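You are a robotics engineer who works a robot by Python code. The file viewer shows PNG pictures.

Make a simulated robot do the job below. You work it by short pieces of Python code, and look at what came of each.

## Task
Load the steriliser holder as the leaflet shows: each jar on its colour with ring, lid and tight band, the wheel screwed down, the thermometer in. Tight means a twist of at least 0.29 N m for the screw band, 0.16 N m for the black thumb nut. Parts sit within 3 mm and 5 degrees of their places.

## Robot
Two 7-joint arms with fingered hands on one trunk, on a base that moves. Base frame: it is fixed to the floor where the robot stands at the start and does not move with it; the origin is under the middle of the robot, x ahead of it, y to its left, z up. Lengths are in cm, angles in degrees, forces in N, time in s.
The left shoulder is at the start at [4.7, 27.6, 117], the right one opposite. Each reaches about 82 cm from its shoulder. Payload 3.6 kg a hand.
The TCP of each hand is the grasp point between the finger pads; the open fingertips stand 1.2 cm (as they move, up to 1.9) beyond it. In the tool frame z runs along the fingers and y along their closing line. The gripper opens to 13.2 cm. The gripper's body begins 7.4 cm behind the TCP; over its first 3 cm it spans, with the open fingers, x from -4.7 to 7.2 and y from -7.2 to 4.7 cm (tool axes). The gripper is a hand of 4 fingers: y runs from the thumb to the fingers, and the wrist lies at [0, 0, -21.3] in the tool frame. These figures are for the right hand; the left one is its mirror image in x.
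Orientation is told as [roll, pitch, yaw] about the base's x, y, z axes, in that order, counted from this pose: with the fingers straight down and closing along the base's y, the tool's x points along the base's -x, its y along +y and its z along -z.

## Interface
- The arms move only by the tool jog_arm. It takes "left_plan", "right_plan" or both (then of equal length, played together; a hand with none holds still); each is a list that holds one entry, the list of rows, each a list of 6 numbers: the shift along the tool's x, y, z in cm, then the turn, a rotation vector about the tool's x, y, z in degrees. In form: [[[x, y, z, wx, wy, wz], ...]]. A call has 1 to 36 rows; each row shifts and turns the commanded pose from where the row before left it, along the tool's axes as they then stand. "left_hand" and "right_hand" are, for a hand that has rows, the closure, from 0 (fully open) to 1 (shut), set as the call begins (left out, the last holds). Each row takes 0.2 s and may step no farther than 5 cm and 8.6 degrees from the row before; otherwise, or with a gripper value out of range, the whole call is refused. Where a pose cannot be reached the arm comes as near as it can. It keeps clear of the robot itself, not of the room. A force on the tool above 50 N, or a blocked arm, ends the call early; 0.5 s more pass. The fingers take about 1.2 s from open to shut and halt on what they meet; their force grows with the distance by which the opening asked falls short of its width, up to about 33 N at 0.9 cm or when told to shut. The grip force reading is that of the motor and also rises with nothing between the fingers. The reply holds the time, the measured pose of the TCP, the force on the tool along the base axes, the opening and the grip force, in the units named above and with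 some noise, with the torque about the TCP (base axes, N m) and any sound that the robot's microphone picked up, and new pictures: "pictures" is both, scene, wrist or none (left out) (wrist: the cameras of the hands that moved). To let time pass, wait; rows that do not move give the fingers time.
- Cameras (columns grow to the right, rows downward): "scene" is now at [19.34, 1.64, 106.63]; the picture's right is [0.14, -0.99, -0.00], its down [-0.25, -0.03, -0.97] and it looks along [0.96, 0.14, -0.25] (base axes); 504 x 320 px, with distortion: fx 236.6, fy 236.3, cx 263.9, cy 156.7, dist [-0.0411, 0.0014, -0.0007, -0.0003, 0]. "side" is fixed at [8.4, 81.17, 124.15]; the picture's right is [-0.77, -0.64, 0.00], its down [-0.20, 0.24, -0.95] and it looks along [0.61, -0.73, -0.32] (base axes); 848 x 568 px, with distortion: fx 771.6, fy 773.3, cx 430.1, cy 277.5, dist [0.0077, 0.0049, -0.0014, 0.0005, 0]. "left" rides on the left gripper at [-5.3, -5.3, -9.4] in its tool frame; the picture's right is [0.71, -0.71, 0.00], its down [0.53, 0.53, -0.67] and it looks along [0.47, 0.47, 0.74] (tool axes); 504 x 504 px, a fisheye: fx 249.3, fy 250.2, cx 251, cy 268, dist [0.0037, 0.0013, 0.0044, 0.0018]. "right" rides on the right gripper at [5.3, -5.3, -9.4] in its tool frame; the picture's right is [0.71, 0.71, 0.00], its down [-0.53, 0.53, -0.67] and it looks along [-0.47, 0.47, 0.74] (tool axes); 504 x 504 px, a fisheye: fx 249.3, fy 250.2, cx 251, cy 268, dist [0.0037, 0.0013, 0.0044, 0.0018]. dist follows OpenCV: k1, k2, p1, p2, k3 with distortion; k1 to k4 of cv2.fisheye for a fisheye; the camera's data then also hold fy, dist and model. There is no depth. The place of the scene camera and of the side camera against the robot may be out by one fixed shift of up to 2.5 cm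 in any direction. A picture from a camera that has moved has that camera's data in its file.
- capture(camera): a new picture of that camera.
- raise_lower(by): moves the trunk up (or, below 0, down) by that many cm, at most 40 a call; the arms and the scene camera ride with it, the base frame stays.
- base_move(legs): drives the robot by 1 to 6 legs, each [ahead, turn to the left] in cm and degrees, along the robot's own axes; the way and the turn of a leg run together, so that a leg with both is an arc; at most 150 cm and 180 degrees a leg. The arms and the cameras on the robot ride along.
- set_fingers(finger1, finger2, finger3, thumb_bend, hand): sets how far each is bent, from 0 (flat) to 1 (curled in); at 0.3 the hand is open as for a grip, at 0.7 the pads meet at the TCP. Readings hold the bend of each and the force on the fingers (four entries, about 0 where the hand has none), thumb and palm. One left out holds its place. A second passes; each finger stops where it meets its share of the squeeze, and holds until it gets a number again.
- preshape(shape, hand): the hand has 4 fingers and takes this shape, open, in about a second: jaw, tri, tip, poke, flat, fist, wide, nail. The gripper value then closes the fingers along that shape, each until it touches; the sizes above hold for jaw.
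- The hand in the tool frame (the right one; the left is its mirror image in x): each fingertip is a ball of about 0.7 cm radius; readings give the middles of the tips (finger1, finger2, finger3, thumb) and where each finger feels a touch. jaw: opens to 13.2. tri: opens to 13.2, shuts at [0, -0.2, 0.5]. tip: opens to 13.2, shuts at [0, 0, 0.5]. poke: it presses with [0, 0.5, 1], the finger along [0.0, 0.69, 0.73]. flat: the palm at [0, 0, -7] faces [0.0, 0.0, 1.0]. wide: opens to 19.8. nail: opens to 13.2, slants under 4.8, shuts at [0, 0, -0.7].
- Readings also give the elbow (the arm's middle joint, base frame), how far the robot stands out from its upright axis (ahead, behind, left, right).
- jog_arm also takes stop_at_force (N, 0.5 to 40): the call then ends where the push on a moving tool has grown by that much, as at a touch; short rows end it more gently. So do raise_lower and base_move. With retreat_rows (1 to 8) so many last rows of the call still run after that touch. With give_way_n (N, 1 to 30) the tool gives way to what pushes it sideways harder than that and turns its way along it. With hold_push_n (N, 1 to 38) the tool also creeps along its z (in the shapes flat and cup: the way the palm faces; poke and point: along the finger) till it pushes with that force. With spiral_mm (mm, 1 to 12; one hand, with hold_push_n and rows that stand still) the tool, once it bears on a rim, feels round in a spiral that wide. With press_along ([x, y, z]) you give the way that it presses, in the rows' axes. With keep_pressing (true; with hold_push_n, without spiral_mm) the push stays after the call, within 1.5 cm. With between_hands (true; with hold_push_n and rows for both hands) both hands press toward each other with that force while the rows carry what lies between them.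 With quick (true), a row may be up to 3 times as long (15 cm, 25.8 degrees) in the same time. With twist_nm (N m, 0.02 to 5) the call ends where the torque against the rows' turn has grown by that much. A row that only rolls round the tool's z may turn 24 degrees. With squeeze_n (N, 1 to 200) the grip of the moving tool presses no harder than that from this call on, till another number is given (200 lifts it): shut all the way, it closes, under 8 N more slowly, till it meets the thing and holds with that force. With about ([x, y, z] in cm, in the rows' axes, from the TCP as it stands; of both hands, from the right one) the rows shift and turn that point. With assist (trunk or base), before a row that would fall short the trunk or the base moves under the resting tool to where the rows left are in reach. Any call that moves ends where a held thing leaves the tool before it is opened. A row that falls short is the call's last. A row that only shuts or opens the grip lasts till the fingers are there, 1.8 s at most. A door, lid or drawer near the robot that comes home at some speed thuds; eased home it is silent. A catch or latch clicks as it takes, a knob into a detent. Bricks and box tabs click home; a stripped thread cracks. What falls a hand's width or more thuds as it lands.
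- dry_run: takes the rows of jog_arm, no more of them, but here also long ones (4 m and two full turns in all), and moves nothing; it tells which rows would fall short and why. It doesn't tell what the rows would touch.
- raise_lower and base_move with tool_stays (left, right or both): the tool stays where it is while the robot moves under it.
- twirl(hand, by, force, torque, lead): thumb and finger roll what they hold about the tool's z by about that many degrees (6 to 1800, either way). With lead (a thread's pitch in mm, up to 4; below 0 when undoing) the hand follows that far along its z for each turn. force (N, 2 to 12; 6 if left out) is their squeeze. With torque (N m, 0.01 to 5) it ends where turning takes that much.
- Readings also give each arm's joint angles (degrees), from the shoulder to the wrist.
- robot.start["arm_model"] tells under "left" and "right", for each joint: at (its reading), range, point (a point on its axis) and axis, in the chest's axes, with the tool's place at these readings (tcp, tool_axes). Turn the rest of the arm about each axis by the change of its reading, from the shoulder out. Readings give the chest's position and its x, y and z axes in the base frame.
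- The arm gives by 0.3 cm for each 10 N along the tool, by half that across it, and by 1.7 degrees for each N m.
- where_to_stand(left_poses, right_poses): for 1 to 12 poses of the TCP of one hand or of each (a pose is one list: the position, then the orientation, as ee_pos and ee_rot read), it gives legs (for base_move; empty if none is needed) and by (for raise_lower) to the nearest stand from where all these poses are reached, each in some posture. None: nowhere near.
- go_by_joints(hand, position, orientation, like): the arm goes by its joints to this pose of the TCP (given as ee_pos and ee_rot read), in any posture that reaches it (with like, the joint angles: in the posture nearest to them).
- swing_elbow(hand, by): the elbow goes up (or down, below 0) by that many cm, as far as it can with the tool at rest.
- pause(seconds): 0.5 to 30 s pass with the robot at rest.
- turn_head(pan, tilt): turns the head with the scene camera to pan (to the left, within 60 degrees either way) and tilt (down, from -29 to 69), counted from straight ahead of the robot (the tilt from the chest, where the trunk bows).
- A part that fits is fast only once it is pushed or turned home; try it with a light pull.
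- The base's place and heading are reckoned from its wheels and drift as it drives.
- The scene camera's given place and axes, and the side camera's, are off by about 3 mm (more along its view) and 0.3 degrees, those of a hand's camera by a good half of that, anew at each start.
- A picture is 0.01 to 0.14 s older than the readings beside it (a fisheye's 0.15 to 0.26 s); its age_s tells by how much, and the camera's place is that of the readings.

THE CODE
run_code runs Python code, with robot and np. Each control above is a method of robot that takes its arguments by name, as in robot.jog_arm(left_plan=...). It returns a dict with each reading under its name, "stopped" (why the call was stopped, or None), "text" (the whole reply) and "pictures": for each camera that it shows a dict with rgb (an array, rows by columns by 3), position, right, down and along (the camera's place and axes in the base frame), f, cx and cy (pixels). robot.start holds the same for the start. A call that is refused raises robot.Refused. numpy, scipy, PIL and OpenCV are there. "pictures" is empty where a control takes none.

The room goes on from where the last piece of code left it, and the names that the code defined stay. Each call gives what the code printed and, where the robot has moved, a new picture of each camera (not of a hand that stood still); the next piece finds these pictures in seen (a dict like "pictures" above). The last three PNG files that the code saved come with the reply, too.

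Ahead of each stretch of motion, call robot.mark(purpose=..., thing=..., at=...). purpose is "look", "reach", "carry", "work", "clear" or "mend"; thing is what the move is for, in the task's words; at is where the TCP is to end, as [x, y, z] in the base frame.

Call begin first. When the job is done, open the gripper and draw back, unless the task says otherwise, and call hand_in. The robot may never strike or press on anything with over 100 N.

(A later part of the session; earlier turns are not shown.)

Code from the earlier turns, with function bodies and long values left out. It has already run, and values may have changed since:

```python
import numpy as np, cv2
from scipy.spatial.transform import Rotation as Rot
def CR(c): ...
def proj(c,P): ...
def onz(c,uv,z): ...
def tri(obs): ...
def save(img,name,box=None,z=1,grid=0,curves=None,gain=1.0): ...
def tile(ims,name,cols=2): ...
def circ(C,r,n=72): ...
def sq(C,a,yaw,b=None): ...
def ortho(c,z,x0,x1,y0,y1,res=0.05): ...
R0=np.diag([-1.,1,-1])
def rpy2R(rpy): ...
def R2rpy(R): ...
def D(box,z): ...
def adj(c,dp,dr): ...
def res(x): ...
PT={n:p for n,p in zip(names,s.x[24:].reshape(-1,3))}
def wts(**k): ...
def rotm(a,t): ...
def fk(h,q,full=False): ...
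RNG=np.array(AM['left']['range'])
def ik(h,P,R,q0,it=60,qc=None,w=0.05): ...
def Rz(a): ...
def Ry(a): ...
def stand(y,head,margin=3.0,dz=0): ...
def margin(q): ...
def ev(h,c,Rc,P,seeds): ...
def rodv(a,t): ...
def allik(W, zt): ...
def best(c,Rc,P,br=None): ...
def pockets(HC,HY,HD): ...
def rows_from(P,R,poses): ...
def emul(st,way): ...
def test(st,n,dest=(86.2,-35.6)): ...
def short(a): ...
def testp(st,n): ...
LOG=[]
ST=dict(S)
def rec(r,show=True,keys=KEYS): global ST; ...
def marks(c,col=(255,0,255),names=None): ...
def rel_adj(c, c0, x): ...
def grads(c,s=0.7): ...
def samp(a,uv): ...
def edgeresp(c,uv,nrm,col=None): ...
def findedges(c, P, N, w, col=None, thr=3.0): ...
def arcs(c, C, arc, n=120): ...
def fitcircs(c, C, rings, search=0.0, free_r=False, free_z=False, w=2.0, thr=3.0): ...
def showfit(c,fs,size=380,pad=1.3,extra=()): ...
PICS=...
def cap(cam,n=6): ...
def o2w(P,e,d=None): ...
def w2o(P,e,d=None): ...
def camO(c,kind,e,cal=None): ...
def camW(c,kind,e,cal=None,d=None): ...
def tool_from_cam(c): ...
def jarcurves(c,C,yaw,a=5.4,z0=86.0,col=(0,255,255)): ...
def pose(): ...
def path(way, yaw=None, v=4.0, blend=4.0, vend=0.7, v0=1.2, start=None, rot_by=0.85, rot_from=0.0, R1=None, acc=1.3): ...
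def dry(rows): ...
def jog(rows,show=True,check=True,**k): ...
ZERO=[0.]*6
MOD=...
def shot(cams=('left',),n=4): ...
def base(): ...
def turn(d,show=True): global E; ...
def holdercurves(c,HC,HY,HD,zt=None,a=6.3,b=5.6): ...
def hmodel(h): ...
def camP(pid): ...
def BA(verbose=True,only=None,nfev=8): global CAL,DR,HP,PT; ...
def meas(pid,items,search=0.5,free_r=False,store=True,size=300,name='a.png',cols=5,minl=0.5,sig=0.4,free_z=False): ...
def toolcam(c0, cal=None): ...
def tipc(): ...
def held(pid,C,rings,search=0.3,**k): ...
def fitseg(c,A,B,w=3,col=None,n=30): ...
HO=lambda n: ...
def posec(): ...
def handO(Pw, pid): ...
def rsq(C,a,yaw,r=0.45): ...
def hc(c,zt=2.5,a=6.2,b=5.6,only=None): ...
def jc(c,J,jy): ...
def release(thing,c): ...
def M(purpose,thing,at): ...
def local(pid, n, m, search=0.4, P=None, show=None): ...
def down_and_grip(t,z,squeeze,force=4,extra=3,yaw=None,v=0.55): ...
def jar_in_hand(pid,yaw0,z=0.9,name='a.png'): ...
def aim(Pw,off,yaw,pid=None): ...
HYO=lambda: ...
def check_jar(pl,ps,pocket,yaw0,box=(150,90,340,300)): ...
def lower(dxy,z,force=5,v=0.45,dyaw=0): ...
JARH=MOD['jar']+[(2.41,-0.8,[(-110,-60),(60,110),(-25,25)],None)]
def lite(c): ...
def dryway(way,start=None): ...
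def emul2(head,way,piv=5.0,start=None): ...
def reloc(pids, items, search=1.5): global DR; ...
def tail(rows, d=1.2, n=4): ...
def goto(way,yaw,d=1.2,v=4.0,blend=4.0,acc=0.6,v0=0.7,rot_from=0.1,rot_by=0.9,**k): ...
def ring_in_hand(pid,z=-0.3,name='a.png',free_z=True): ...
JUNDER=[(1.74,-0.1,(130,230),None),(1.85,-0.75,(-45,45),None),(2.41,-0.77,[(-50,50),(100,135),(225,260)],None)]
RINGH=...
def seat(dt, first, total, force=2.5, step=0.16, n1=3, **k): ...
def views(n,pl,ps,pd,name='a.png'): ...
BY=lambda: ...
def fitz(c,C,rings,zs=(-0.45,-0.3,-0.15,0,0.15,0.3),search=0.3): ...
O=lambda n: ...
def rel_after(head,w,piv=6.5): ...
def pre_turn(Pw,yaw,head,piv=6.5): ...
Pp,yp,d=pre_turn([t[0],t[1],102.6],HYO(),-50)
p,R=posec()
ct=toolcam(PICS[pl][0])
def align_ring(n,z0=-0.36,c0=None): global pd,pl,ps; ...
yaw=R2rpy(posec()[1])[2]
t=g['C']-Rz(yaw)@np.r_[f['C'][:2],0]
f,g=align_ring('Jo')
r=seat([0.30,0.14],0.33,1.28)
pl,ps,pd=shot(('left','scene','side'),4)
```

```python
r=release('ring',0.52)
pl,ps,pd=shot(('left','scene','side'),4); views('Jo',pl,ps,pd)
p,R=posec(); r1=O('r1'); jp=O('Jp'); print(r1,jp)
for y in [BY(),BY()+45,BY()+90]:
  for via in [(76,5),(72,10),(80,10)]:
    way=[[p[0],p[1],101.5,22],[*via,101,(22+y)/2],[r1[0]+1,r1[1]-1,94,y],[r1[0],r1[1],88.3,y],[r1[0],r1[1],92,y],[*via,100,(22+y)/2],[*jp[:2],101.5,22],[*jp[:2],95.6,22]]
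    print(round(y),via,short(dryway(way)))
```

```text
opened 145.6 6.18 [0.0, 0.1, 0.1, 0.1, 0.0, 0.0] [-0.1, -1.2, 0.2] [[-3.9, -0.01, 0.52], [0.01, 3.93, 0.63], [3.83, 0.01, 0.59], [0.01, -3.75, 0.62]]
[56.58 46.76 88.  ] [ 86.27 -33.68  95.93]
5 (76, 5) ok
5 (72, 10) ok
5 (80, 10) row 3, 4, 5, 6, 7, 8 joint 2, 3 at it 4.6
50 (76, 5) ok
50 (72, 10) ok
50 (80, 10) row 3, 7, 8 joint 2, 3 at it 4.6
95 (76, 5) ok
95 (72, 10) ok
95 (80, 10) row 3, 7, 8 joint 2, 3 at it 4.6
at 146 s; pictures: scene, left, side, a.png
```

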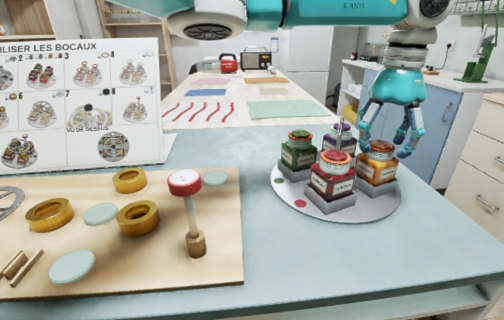

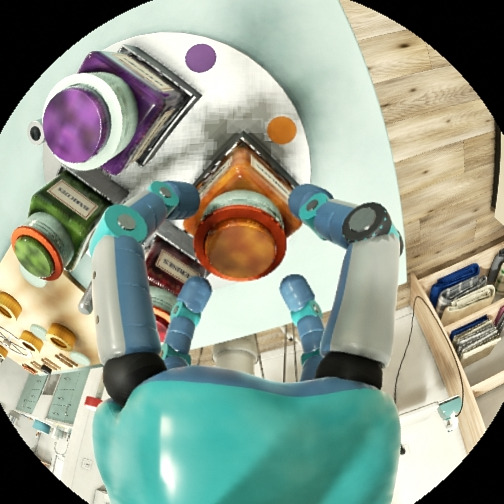

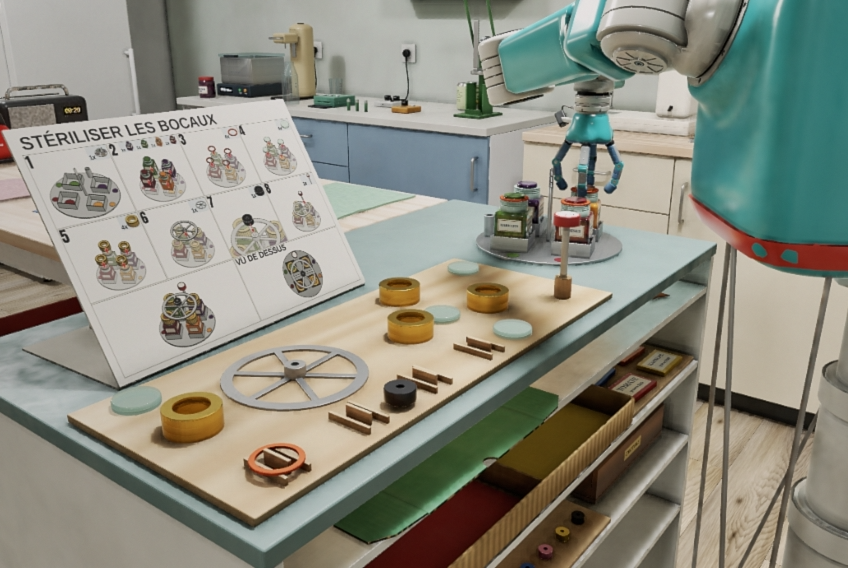

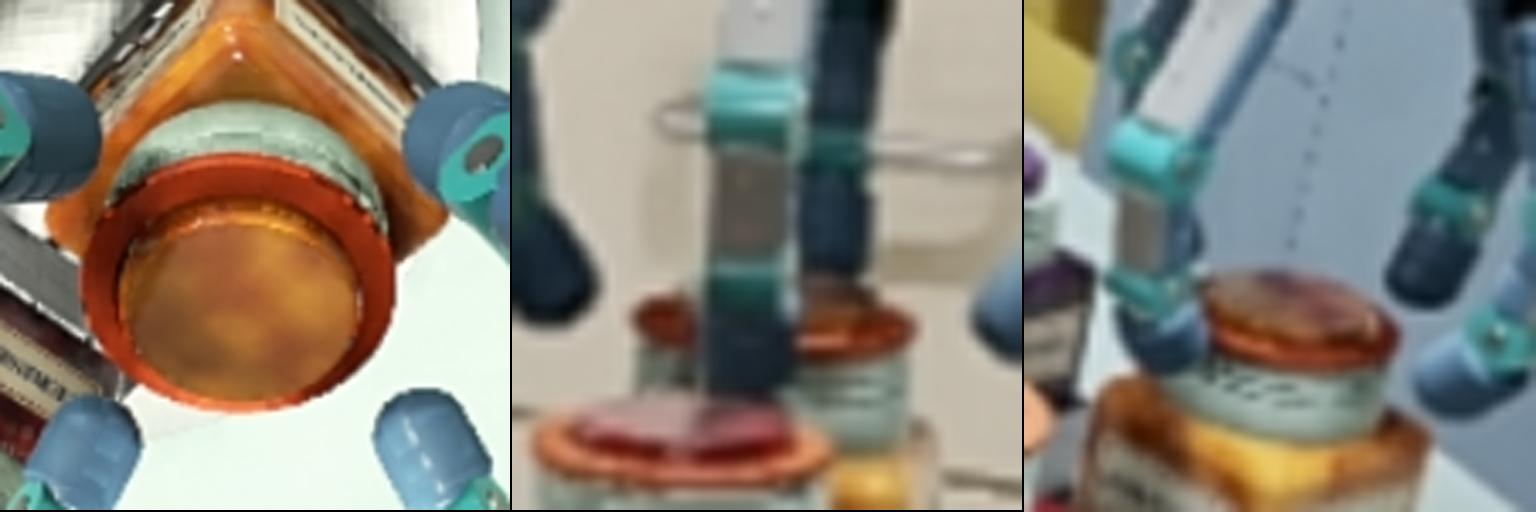

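```python
p,R=posec(); t=O('r1'); y=BY()
way=[[p[0],p[1],102.2],[73,8,100.5],[t[0],t[1],96],[t[0],t[1],90.7+1.2]]
rows=tail(path(way,yaw=y,v=4.6,v0=0.7,vend=0.45,start=(p,R),blend=4,acc=0.7,rot_from=0.2,rot_by=0.85)); print(len(rows))
back=rows_from(np.array([t[0],t[1],90.7]),rpy2R([0,0,y]),[(np.array(w[:3],float),rpy2R([0,0,w[3]])) for w in [[t[0],t[1],88.3,y],[t[0],t[1],92,y],[73,8,100,14],[*jp[:2],101.5,22]]])
a=dry((rows+back)[:36]); print(len(rows+back),a)
if not a:
    M('reach','ring',[t[0],t[1],88.35])
    r=jog(rows,left_hand=0.54); print(posec()[0])
    pl=shot(); f=local(pl,'r1','ring',search=0.6,show='b.png')
    g=fitcircs(camO(*PICS[pl]),f['C'],MOD['ring'],free_z=True); print(g['C'],g['inl'])
```

```text
30
34 None
clock 153.2; stopped None; ee_pos [56.52, 46.75, 89.97]; ee_rot [-0.3, -0.2, 4.5]; contact_force [-0.2, 0.4, 0.1]; wrist_torque [-0.02, 0.04, -0.01]; opening 5.96; finger_force 0.0; finger forces [0.0, 0.0, 0.0, 0.0, 0.1, 0.1]; fingertips [[-3.84, 0.01, 0.58], [-0.01, 3.69, 0.58], [3.83, 0.01, 0.59], [0.0, -3.79, 0.59]]; joint angles [-60.9, 15.1, 72.7, 100.9, -117.0, 95.9, -108.8]; 
  * left joints allow a turn about the tool's z of [60.0, -290.0]
[56.47 46.7  90.  ]
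local r1 [56.74 46.75 88.  ] inl 0.52
[56.67 46.86 87.76] 0.8101851851851852
at 153 s; pictures: scene, left, side, b.png
```

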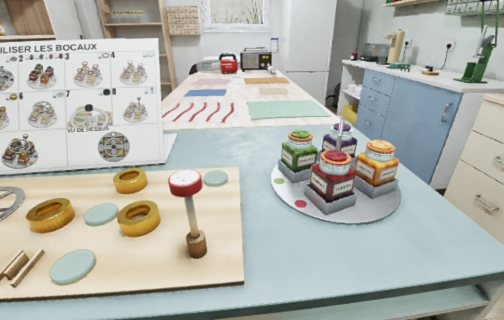

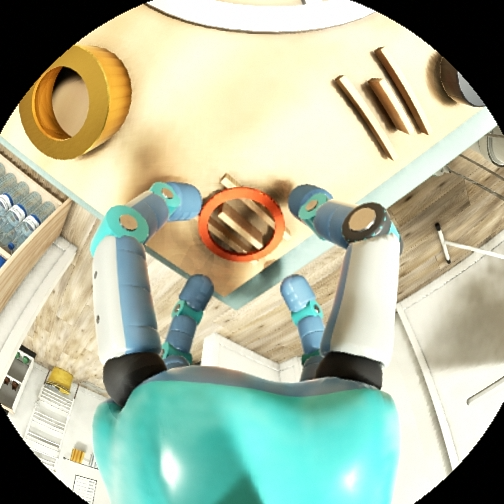

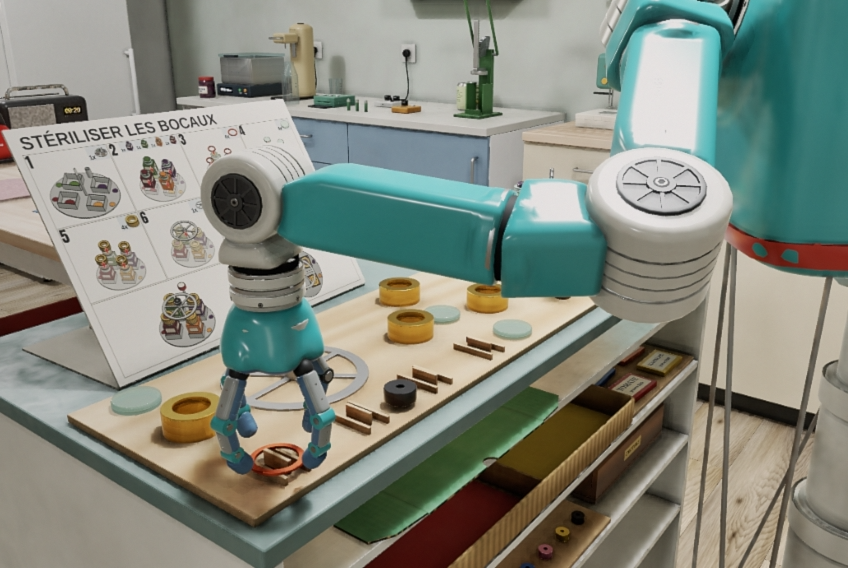

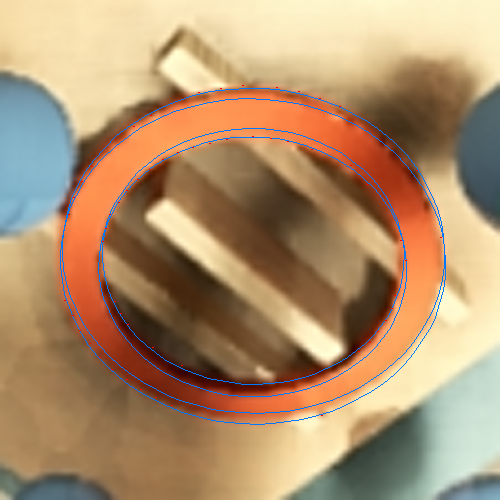

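```python
def down(t,z,force=3,v=0.4,yaw=None):
    p,R=posec()
    rows=path([[t[0],t[1],max(z+0.8,p[2]-1.2)],[t[0],t[1],z]],yaw=yaw,v=v,v0=0.4,vend=0.3,start=(p,R),blend=0.4,rot_by=0.5)
    r=jog(rows,stop_at_force=force); print('cam tcp',posec()[0]); return r
r=down(g['C'],88.1)
pl=shot(); f=fitz(toolcam(PICS[pl][0]),[0,0,-0.3],MOD['ring']); print(f['C'],f['inl'])
if -0.45<f['C'][2]<-0.12 and r['stopped'] is None:
    r=jog([ZERO]*5,left_hand=1.0,squeeze_n=5)
    pl=shot(); f,im=ring_in_hand(pl); im.save('a.png')
```

```text
clock 155.6; stopped stopped in row 5 (left hand): the force on the tool changed by as much as was asked; the commanded pose now lies on the row's line, as far along as the tool got; ee_pos [56.74, 46.78, 88.22]; ee_rot [-0.3, -0.3, 4.5]; contact_force [-0.1, 0.3, 2.2]; wrist_torque [0.03, -0.02, 0.01]; opening 6.03; finger_force 0.0; finger forces [0.8, 0.1, 0.0, 0.0, 0.0, 0.1]; fingertips [[-3.76, 0.02, 0.55], [0.01, 3.64, 0.51], [3.83, 0.01, 0.59], [0.0, -3.79, 0.59]]; joint angles [-59.7, 15.0, 70.9, 98.8, -118.5, 93.5, -109.7]; 
  * left_touch [[-3.79, 0.26, 1.21], None, None, None]
  * left joints allow a turn about the tool's z of [60.0, -300.0]
  * stopped in row 5 (left hand) the force on the tool changed by as much as was asked; the commanded pose now lies on the row's line, as far along as the tool got
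cam tcp [56.68 46.83 88.24]
[-0.02 -0.   -0.2 ] 0.7777777777777778
at 156 s; pictures: scene, left, side
```

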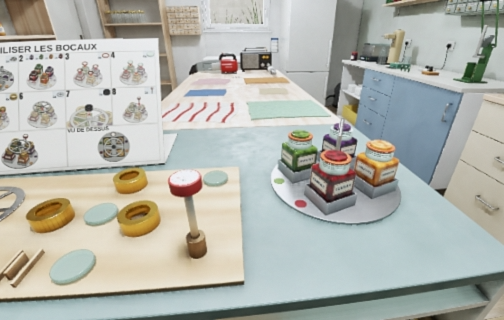

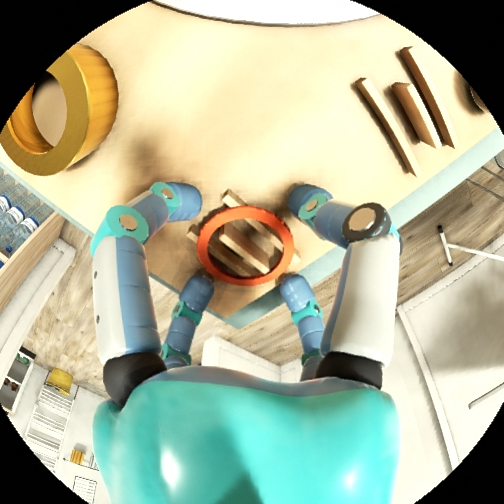

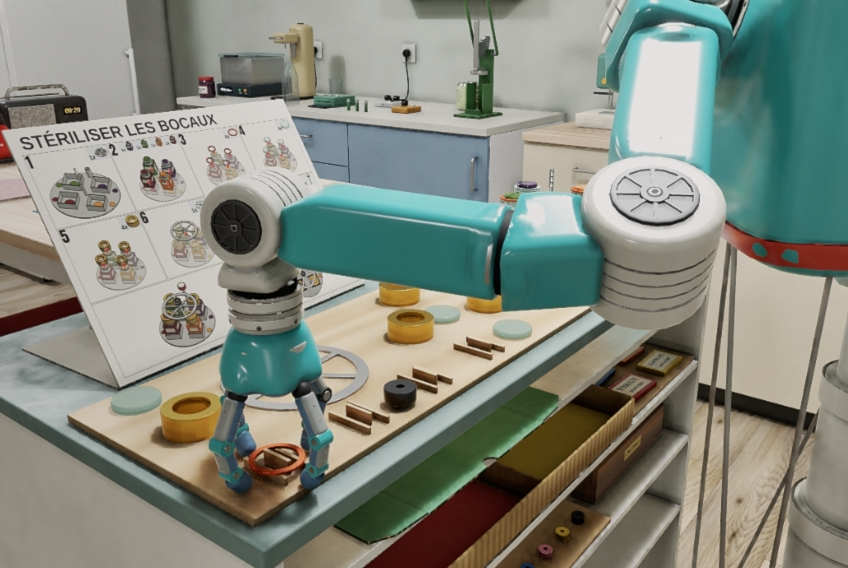

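```python
r=jog([[0,0,-0.12,0,0,0]]+[ZERO]*5,left_hand=1.0,squeeze_n=5)
pl=shot(); f,im=ring_in_hand(pl); im.save('a.png')
yaw=HYO(); t=aim(PT['Jp'],f['C'],yaw,'left37'); p,R=posec(); print(t)
for via in [[73,12,100],[76,14,100],[78,20,99]]:
    way=[[p[0],p[1],93],via,[t[0]-1.5,t[1]+5,102.3],[t[0],t[1],101.5],[t[0],t[1],97.3+1.2]]
    rows=tail(path(way,yaw=yaw,v=4.4,v0=0.7,vend=0.45,start=(p,R),blend=3.5,acc=0.6,rot_from=0.2,rot_by=0.85)); print(via,len(rows),dry(rows))
```

```text
clock 157.1; stopped None; ee_pos [56.68, 46.81, 88.22]; ee_rot [-0.3, -0.2, 4.5]; contact_force [0.1, 0.1, 0.1]; wrist_torque [-0.01, 0.0, 0.02]; opening 4.2; finger_force 5.9; finger forces [3.7, 5.2, 2.6, 0.1, 5.7, 0.0]; fingertips [[-2.73, 0.01, 0.46], [-0.05, 3.06, 0.57], [2.97, 0.04, 0.49], [-0.03, -2.7, 0.62]]; joint angles [-58.4, 14.6, 72.3, 98.9, -119.7, 95.0, -110.4]; 
  * left_mean force [-0.05, -0.14, 0.1]
  * left_touch [[-2.36, 0.11, 0.44], [0.11, 2.66, 0.49], [2.5, 0.1, 0.52], [-0.13, -2.16, 0.58]]
  * right_mean force [0.19, -0.12, 0.21]
  * left joints allow a turn about the tool's z of [60.0, -300.0]
tips [-0.12  0.18] cam [-0.26  0.36 -0.31] inl 0.70 rms 0.34
[ 86.62 -33.82  -0.  ]
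[73, 12, 100] 31 None
[76, 14, 100] 31 None
[78, 20, 99] 32 None
at 157 s; pictures: scene, left, side, a.png
```

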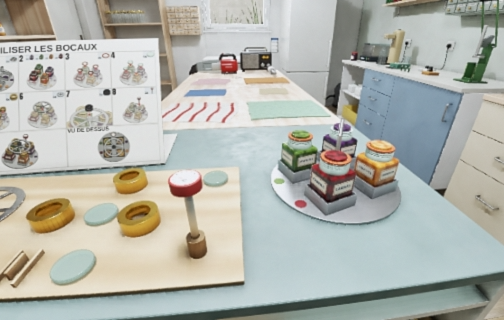

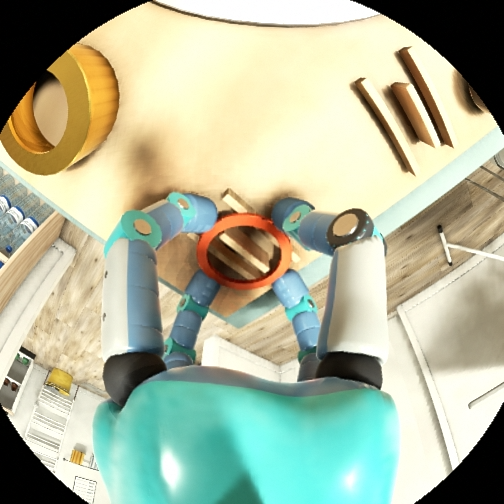

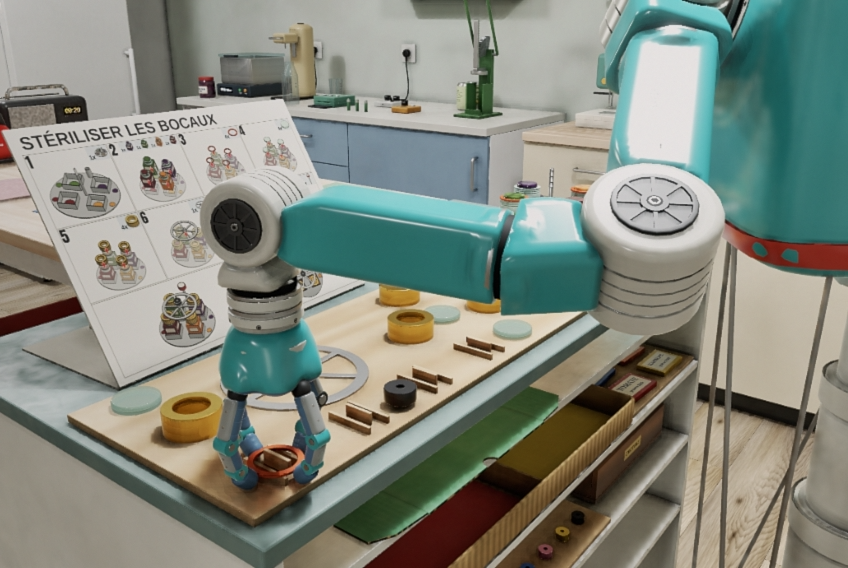

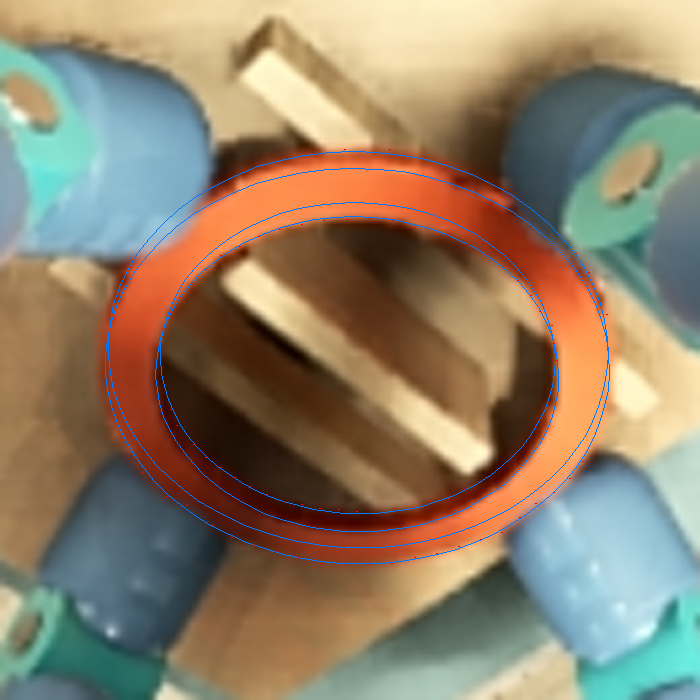

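```python
def simarm(l,poses,wn=0.0,W=None,qn=None):
    c=np.array(l['chest position']); Rc=np.array(l['chest axes']).T; q=np.array(l['left_joint angles'],float); out=[]
    W=np.ones(7) if W is None else np.array(W,float)
    for P,R in poses:
        Pc=Rc.T@(P-c); Rr=Rc.T@R
        for k in range(4):
            p,r,pts,ax=fk('left',q,True); e=np.r_[Pc-p,Rot.from_matrix(Rr@r.T).as_rotvec()*20]
            J=np.vstack([np.cross(ax,p-pts).T,ax.T*20]); Wi=np.diag(1/W); Ji=Wi@J.T@np.linalg.inv(J@Wi@J.T+0.05*np.eye(6))
            g=np.zeros(7) if qn is None else wn*np.radians(qn-q)
            q=np.clip(q+np.degrees(Ji@e+(np.eye(7)-Ji@J)@g),RNG[:,0],RNG[:,1])
        out.append((q.copy(),Rc@fk('left',q,True)[2][3]+c))
    return out
def poses_of(rows,P,R,sub=3):
    o=[]
    for w in rows:
        for k in range(1,sub+1): o.append((P+R@np.array(w[:3])*k/sub,R@Rot.from_rotvec(np.array(w[3:])*k/sub,degrees=True).as_matrix()))
        P,R=o[-1]
    return o
byclock={l['clock']:l for l in LOG}
cases=[(97.7,102.8,[[59.1,15,92],[70,4,100.5],[72.58,-28.43,101.5]]),(115.2,120.5,[[58.5,25.5,92.5],[72,3,99.5],[82.25,-24.44,101.3]]),(133.1,138.0,[[57.9,35.8,92.5],[71,14,100]]),(145.6,153.2,[[76.7,-38,102.2],[73,8,100.5],[56.6,46.76,96]]),(106.2,111.7,[[72.9,-28.5,101.3],[69,2,101],[58.2,25.5,95]]),(89.9,94.4,[[61,13.6,96],[59,15.2,93]])]
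for a,b,way in cases:
    la_,lb_=byclock[a],byclock[b]; st=(np.array(la_['left_ee_pos']),rpy2R(la_['left_ee_rot']))
    rows=path(way+[lb_['left_ee_pos']],yaw=lb_['left_ee_rot'][2],start=st,blend=3.5,rot_from=0.2)
    o=simarm(la_,poses_of(rows,*st)); print(a,'real',lb_['left_joint angles'],lb_['left_elbow'],'\n   sim',o[-1][0],o[-1][1],'lowest',min(o,key=lambda x:x[1][2])[1])
for via in [[73,12,100],[78,20,102],[80,14,106]]:
    way=[[p[0],p[1],93],via,[t[0]-1.5,t[1]+5,max(102.3,via[2])],[t[0],t[1],101.5],[t[0],t[1],98.5]]
    rows=path(way,yaw=yaw,v=4.4,start=(p,R),blend=3.5,acc=0.6,rot_from=0.2); o=simarm(ST,poses_of(rows,p,R))
    print(via); print(np.array([np.r_[x[1],x[0]] for x in o[::9]]).round(0))
```

```text
97.7 real [72.0, 27.0, -58.8, 69.6, -107.3, 94.6, 16.3] [66.55, -0.38, 117.37] 
   sim [  68.34   23.95  -50.81   68.64 -114.54   99.23   13.89] [ 65.76  -0.6  115.02] lowest [ 67.95  14.24 114.53]
115.2 real [75.3, 29.1, -60.1, 49.6, -104.4, 90.6, -3.5] [67.38, 0.16, 119.11] 
   sim [  75.15   28.93  -59.6    49.13 -104.75   90.41   -3.9 ] [ 67.13   0.08 118.86] lowest [ 67.13   0.08 118.86]
133.1 real [73.8, 39.2, -54.8, 65.8, -102.9, 97.8, 20.2] [69.07, 5.13, 120.82] 
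   sim [  74.3    38.14  -54.78   63.82 -103.33   98.01   19.31] [ 68.6    4.84 120.66] lowest [ 68.8   15.69 119.44]
145.6 real [-60.9, 15.1, 72.7, 100.9, -117.0, 95.9, -108.8] [30.94, 32.88, 109.95] 
   sim [  63.35  147.   -147.     99.49  -21.59   23.36 -143.61] [ 51.3   33.17 137.85] lowest [ 72.47  -9.5  117.84]
106.2 real [11.8, 123.9, -73.2, 138.4, -113.3, 26.4, 30.6] [51.18, 35.82, 138.3] 
   sim [   7.2   123.19  -68.56  137.9  -113.62   26.36   31.88] [ 51.99  35.77 137.98] lowest [ 66.45  -0.44 116.95]
89.9 real [-16.6, 101.3, -21.0, 141.4, -114.0, 58.3, -1.0] [53.8, 38.45, 128.1] 
   sim [  40.3   106.42  -84.    143.19 -118.05   50.95    3.32] [ 55.95  36.48 130.46] lowest [ 68.87  17.98 125.82]
[73, 12, 100]
[[  32.   33.  109.  -59.   15.   73.   99. -119.   95. -110.]
 [  32.   33.  110.  -60.   16.   75.  109. -116.  102. -102.]
 [  36.   34.  108.  -54.   21.   71.  125. -115.  111.  -79.]
 [  45.   35.  108.  -46.   37.   60.  134. -110.  115.  -46.]
 [  59.   32.  110.  -29.   56.   42.  132. -105.  115.  -16.]
 [  69.   23.  111.    1.   65.   13.  123. -105.  114.    3.]
 [  74.   11.  112.   32.   58.  -11.  104. -111.  115.   10.]
 [  74.   -1.  114.   53.   46.  -24.   76. -120.  112.    6.]
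 [  72.   -9.  117.   65.   36.  -30.   51. -126.  103.   -2.]]
[78, 20, 102]
[[  32.   33.  109.  -59.   15.   73.   99. -119.   95. -110.]
 [  32.   34.  110.  -60.   18.   76.  107. -115.  102. -102.]
 [  38.   35.  109.  -53.   26.   73.  118. -114.  111.  -81.]
 [  48.   36.  110.  -45.   43.   65.  121. -109.  115.  -55.]
 [  59.   33.  112.  -31.   59.   49.  119. -105.  115.  -31.]
 [  68.   26.  113.   -6.   69.   22.  117. -103.  113.   -8.]
 [  73.   14.  112.   25.   63.   -5.  105. -109.  114.    5.]
 [  75.    2.  113.   48.   50.  -21.   84. -118.  114.    6.]
 [  73.   -7.  116.   62.   38.  -28.   57. -125.  106.   -0.]]
[80, 14, 106]
[[  32.   33.  109.  -59.   15.   73.   99. -119.   95. -110.]
 [  32.   34.  110.  -60.   18.   76.  107. -115.  102. -102.]
 [  38.   35.  109.  -54.   26.   74.  120. -113.  112.  -79.]
 [  48.   36.  111.  -47.   45.   66.  124. -105.  115.  -50.]
 [  60.   33.  115.  -33.   66.   53.  118.  -98.  114.  -28.]
 [  69.   27.  120.   -9.   82.   22.  114.  -92.  104.   -5.]
 [  75.   15.  119.   34.   74.  -16.  103.  -97.  108.    8.]
 [  76.    1.  118.   56.   55.  -31.   81. -109.  111.    9.]
 [  74.   -7.  118.   66.   42.  -38.   56. -116.  103.    2.]]
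at 157 s; pictures: none, as the robot has not moved
```

```python
import inspect
names=['M','posec','pose','base','O','HYO','BY','aim','path','tail','goto','jog','dry','dryway','short','emul2','rel_after','pre_turn','turn','shot','camP','camO','toolcam','tool_from_cam','handO','local','meas','fitcircs','fitz','showfit','save','tile','ortho','proj','tipc','down','down_and_grip','lower','seat','align_ring','ring_in_hand','views','release','simarm','poses_of','reloc']
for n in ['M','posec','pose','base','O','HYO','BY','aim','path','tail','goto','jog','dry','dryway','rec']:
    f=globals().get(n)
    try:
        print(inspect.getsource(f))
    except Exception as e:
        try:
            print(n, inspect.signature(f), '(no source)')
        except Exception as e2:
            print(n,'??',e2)
print(MOD); print(JUNDER,RINGH,JARH)
print(t,yaw,p,posec()[0],base())
print({k:np.round(v,2).tolist() for k,v in PT.items()})
```

```text
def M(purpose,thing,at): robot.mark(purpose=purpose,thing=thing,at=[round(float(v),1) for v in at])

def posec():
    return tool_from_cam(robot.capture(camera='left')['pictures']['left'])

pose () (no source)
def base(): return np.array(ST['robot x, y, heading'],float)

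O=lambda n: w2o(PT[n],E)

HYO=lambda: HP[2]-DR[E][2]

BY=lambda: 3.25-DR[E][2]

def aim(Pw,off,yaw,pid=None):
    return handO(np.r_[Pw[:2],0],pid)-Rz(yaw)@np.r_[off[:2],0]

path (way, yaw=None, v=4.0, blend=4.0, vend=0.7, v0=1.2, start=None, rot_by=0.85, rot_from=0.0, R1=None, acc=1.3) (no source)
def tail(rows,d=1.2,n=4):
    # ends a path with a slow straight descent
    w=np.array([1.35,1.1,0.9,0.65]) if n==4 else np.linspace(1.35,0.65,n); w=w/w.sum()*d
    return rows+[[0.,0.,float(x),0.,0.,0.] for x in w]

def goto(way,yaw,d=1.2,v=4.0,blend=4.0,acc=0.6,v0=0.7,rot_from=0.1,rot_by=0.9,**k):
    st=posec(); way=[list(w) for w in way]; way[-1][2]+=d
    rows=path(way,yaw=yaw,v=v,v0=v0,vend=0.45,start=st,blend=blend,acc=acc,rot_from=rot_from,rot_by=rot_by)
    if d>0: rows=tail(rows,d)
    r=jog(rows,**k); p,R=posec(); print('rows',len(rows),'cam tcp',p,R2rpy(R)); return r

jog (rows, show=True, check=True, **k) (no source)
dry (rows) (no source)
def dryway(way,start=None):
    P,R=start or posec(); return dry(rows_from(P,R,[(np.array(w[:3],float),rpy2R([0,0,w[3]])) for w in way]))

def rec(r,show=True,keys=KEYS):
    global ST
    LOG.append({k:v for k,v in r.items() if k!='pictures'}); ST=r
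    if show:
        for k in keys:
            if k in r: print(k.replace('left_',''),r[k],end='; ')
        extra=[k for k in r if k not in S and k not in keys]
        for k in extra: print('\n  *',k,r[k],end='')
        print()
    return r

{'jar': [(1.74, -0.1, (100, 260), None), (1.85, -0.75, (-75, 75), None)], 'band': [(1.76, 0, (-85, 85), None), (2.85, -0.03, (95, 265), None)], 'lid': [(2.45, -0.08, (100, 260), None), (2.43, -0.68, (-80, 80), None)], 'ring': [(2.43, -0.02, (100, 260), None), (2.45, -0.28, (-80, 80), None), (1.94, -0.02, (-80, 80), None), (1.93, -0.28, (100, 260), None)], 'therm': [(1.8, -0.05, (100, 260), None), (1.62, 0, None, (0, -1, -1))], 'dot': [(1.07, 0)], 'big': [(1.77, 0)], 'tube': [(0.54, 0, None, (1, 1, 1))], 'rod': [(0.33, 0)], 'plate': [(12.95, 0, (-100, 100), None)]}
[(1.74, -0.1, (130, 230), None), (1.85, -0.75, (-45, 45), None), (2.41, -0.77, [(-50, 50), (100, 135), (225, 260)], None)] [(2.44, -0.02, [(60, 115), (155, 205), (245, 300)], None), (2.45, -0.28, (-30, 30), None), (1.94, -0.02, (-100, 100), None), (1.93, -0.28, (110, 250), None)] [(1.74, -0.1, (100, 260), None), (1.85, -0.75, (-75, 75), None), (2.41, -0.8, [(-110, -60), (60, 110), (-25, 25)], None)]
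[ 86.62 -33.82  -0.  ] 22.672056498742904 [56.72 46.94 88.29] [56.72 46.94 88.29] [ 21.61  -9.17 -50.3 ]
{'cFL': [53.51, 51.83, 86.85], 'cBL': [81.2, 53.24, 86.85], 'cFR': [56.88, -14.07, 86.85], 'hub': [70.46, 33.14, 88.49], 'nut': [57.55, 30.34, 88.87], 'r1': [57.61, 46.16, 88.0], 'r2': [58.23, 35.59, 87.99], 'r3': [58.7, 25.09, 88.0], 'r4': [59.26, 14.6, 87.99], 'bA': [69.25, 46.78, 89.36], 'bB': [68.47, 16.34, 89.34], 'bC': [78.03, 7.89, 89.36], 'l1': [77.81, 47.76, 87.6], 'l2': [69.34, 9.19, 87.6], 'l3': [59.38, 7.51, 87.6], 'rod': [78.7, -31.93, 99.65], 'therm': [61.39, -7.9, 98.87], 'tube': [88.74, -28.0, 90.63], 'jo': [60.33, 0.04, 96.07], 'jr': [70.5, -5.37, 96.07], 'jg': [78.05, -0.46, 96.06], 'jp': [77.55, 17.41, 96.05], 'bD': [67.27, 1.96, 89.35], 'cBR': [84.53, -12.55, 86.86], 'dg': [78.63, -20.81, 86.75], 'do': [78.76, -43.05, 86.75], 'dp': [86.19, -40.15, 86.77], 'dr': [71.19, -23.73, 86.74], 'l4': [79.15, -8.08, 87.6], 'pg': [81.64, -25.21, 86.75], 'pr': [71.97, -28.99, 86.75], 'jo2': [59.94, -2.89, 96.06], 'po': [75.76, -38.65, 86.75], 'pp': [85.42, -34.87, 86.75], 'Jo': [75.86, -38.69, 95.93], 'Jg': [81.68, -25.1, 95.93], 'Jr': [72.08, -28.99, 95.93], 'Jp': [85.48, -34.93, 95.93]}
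at 157 s; pictures: none, as the robot has not moved
```

```python
p,R=posec()
way=[[p[0],p[1],93],[76,16,102],[t[0]-1.5,t[1]+5,102.8],[t[0],t[1],101.5],[t[0],t[1],97.3]]
w2=[list(w) for w in way]; w2[-1][2]+=1.2
rows=tail(path(w2,yaw=yaw,v=4.4,v0=0.7,vend=0.45,start=(p,R),blend=3.5,acc=0.6,rot_from=0.2,rot_by=0.9))
print(len(rows),dry(rows))
ps_=poses_of(rows,p,R,1); sim=simarm(ST,poses_of(rows,p,R))[2::3]
for (P_,R_),(q,e) in zip(ps_,sim): print(np.round(P_,1),np.round(q),np.round(e))
print(O('Jp'),O('rod'),O('therm'))
```

```text
32 None
[56.7 46.9 89.3] [ -59.   15.   73.   99. -119.   96. -110.] [ 31.  33. 109.]
[56.7 46.9 90.8] [ -60.   16.   74.  101. -118.   97. -109.] [ 31.  33. 110.]
[57.2 46.2 92.6] [ -61.   16.   75.  103. -116.  100. -107.] [ 31.  33. 110.]
[58.4 44.2 93.8] [ -60.   17.   76.  108. -115.  102. -102.] [ 32.  34. 110.]
[60.1 41.6 94.6] [ -59.   18.   75.  112. -115.  105.  -96.] [ 33.  34. 110.]
[62.  38.5 95.5] [ -57.   20.   74.  117. -115.  108.  -89.] [ 34.  34. 109.]
[64.2 35.  96.5] [ -54.   24.   73.  121. -114.  111.  -80.] [ 37.  34. 108.]
[66.4 31.5 97.5] [ -51.   28.   71.  125. -114.  115.  -72.] [ 40.  35. 108.]
[68.5 28.  98.5] [ -49.   33.   68.  127. -111.  115.  -62.] [ 43.  35. 108.]
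[70.7 24.5 99.5] [ -46.   40.   64.  128. -108.  115.  -52.] [ 47.  36. 109.]
[ 72.9  20.9 100.6] [ -43.   47.   60.  127. -106.  115.  -42.] [ 51.  35. 110.]
[ 75.   17.4 101.5] [ -38.   53.   55.  126. -104.  115.  -34.] [ 55.  34. 111.]
[ 76.5  13.4 102. ] [ -32.   59.   49.  125. -103.  115.  -26.] [ 58.  33. 112.]
[ 77.4   9.3 102.1] [ -25.   63.   41.  124. -102.  114.  -18.] [ 62.  31. 112.]
[ 78.2   5.1 102.2] [ -16.   67.   31.  123. -102.  113.  -10.] [ 65.  29. 113.]
[ 79.1   0.9 102.3] [  -6.   70.   21.  120. -101.  111.   -4.] [ 68.  26. 113.]
[ 79.9  -3.3 102.3] [   5.   70.   10.  117. -102.  111.    1.] [ 70.  22. 114.]
[ 80.8  -7.4 102.4] [  17.   68.   -0.  112. -104.  112.    4.] [ 72.  18. 113.]
[ 81.6 -11.6 102.5] [  27.   64.   -8.  107. -107.  113.    7.] [ 74.  14. 113.]
[ 82.5 -15.8 102.6] [  35.   60.  -14.  100. -110.  114.    7.] [ 75.  10. 113.]
[ 83.3 -20.  102.6] [  43.   55.  -19.   92. -113.  114.    7.] [ 75.   6. 113.]
[ 84.1 -24.  102.7] [  49.   50.  -23.   83. -117.  113.    6.] [ 75.   2. 114.]
[ 84.9 -27.4 102.7] [  55.   46.  -26.   74. -119.  111.    5.] [ 75.  -2. 115.]
[ 85.6 -30.3 102.4] [  60.   42.  -28.   65. -122.  109.    2.] [ 74.  -5. 116.]
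[ 86.2 -32.5 101.7] [  63.   39.  -30.   57. -123.  106.   -0.] [ 73.  -7. 117.]
[ 86.6 -33.7 100.5] [  65.   36.  -31.   51. -125.  103.   -2.] [ 72.  -9. 117.]
[ 86.6 -33.8  99.2] [  64.   36.  -32.   50. -125.  101.   -3.] [ 72.  -9. 117.]
[ 86.6 -33.8  98.5] [  64.   35.  -32.   49. -125.  100.   -3.] [ 72.  -9. 116.]
[ 86.6 -33.8  98.1] [  64.   35.  -32.   49. -125.  100.   -3.] [ 72.  -9. 116.]
[ 86.6 -33.8  97.8] [  63.   35.  -32.   49. -125.  100.   -3.] [ 72.  -9. 116.]
[ 86.6 -33.8  97.5] [  63.   35.  -32.   49. -126.   99.   -3.] [ 72.  -9. 116.]
[ 86.6 -33.8  97.3] [  63.   35.  -32.   49. -126.   99.   -3.] [ 72.  -9. 116.]
[ 86.27 -33.68  95.93] [ 79.42 -30.84  99.65] [61.58 -7.2  98.87]
at 157 s; pictures: scene, side
```

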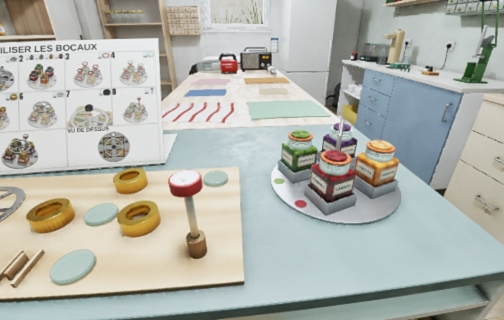

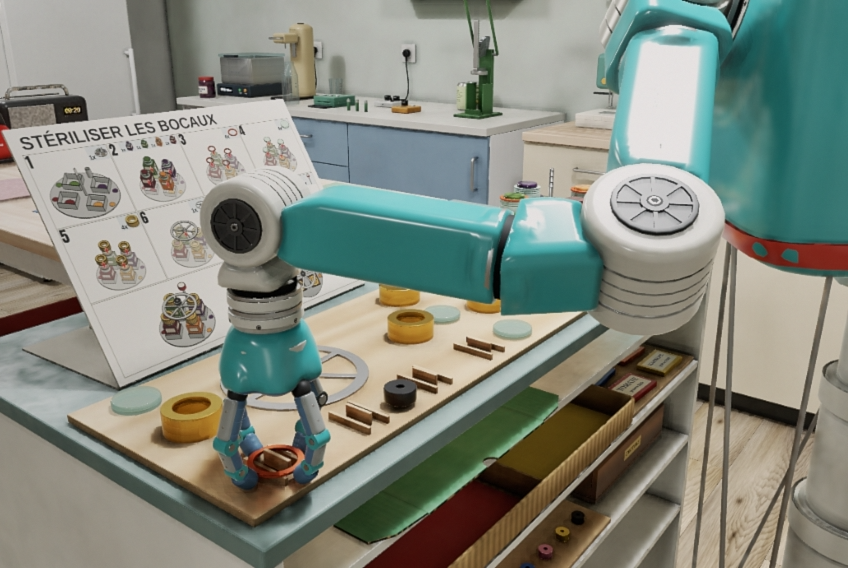

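```python
M('carry','ring',[t[0],t[1],96.0])
r=goto(way,yaw,v=4.4,blend=3.5,acc=0.6,rot_from=0.2)
f,g=align_ring('Jp')
```

```text
clock 159.3; stopped stopped in row 10 (left hand): the held thing left the tool; the commanded pose is now the measured one; ee_pos [65.71, 32.01, 97.2]; ee_rot [0.2, -0.1, 5.9]; contact_force [0.3, -0.2, 0.6]; wrist_torque [0.0, 0.0, -0.03]; opening 2.81; finger_force 0.0; finger forces [0.0, 0.0, 0.1, 0.1, 0.0, 0.0]; fingertips [[-1.95, -0.08, 0.51], [0.05, 2.11, 0.48], [2.39, 0.01, 0.47], [0.01, -1.99, 0.47]]; joint angles [-55.6, 28.1, 69.1, 124.7, -111.3, 109.4, -71.3]; 
  * left joints allow a turn about the tool's z of [100.0, -240.0]
  * stopped in row 10 (left hand) the held thing left the tool; the commanded pose is now the measured one
rows 32 cam tcp [65.72 32.08 97.08] [ 0.35 -0.17  5.79]
ring [-0.17  0.45 -0.56] inl 0.29 rms 0.38 tips [-0.22  0.06]
jar by model [ 13.71 -67.47  -0.74]
jar [ 13.41 -67.77  -1.19] inl 0.00 rms 9.00 -> move [ 13.58 -68.23  -0.63]
at 160 s; pictures: scene, left, side, a.png
```

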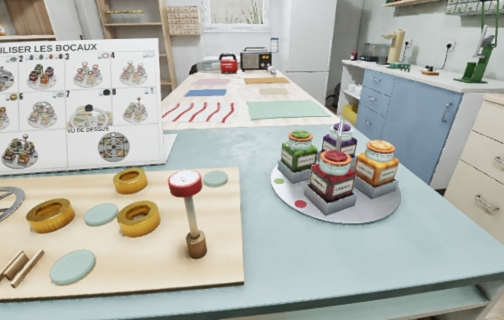

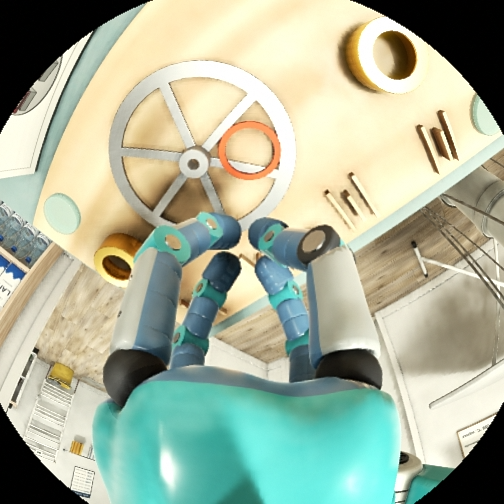

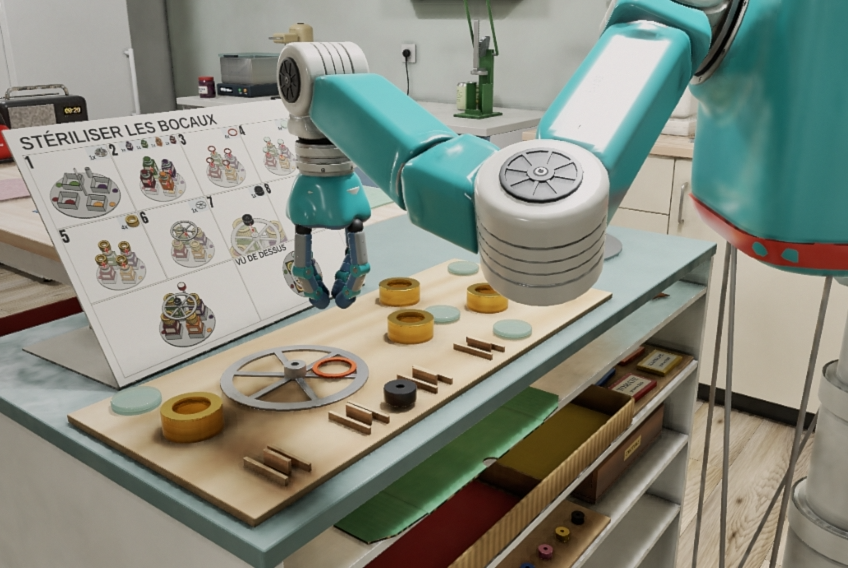

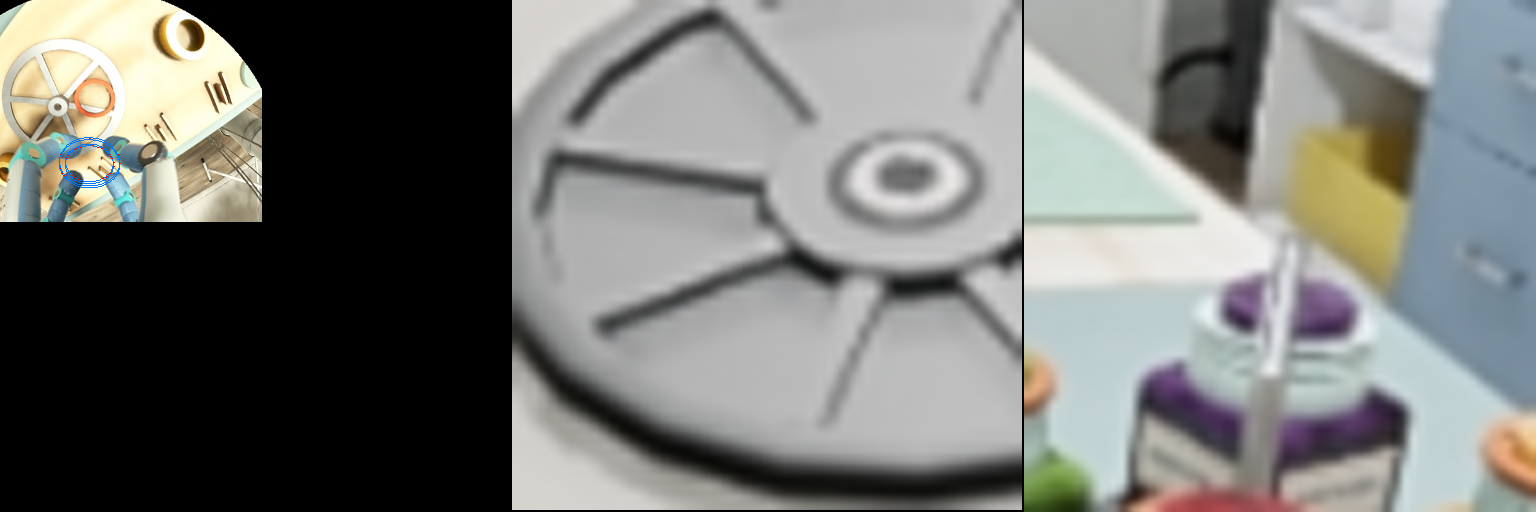

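```python
pl,ps,pd=shot(('left','scene','side'),8)
save(camP(pl),'a.png',(100,50,310,240),5)
save(camP(pd),'b.png',(210,330,390,420),8)
print(pl,ps,pd); print(LOG[-2]['left_fingertips'],LOG[-2]['left_finger forces'],LOG[-2]['left_opening'])
```

```text
left45 scene45 side45
[[-2.73, 0.01, 0.46], [-0.05, 3.06, 0.57], [2.97, 0.04, 0.49], [-0.03, -2.7, 0.62]] [3.7, 5.2, 2.6, 0.1, 5.7, 0.0] 4.2
at 160 s; pictures: a.png, b.png
```

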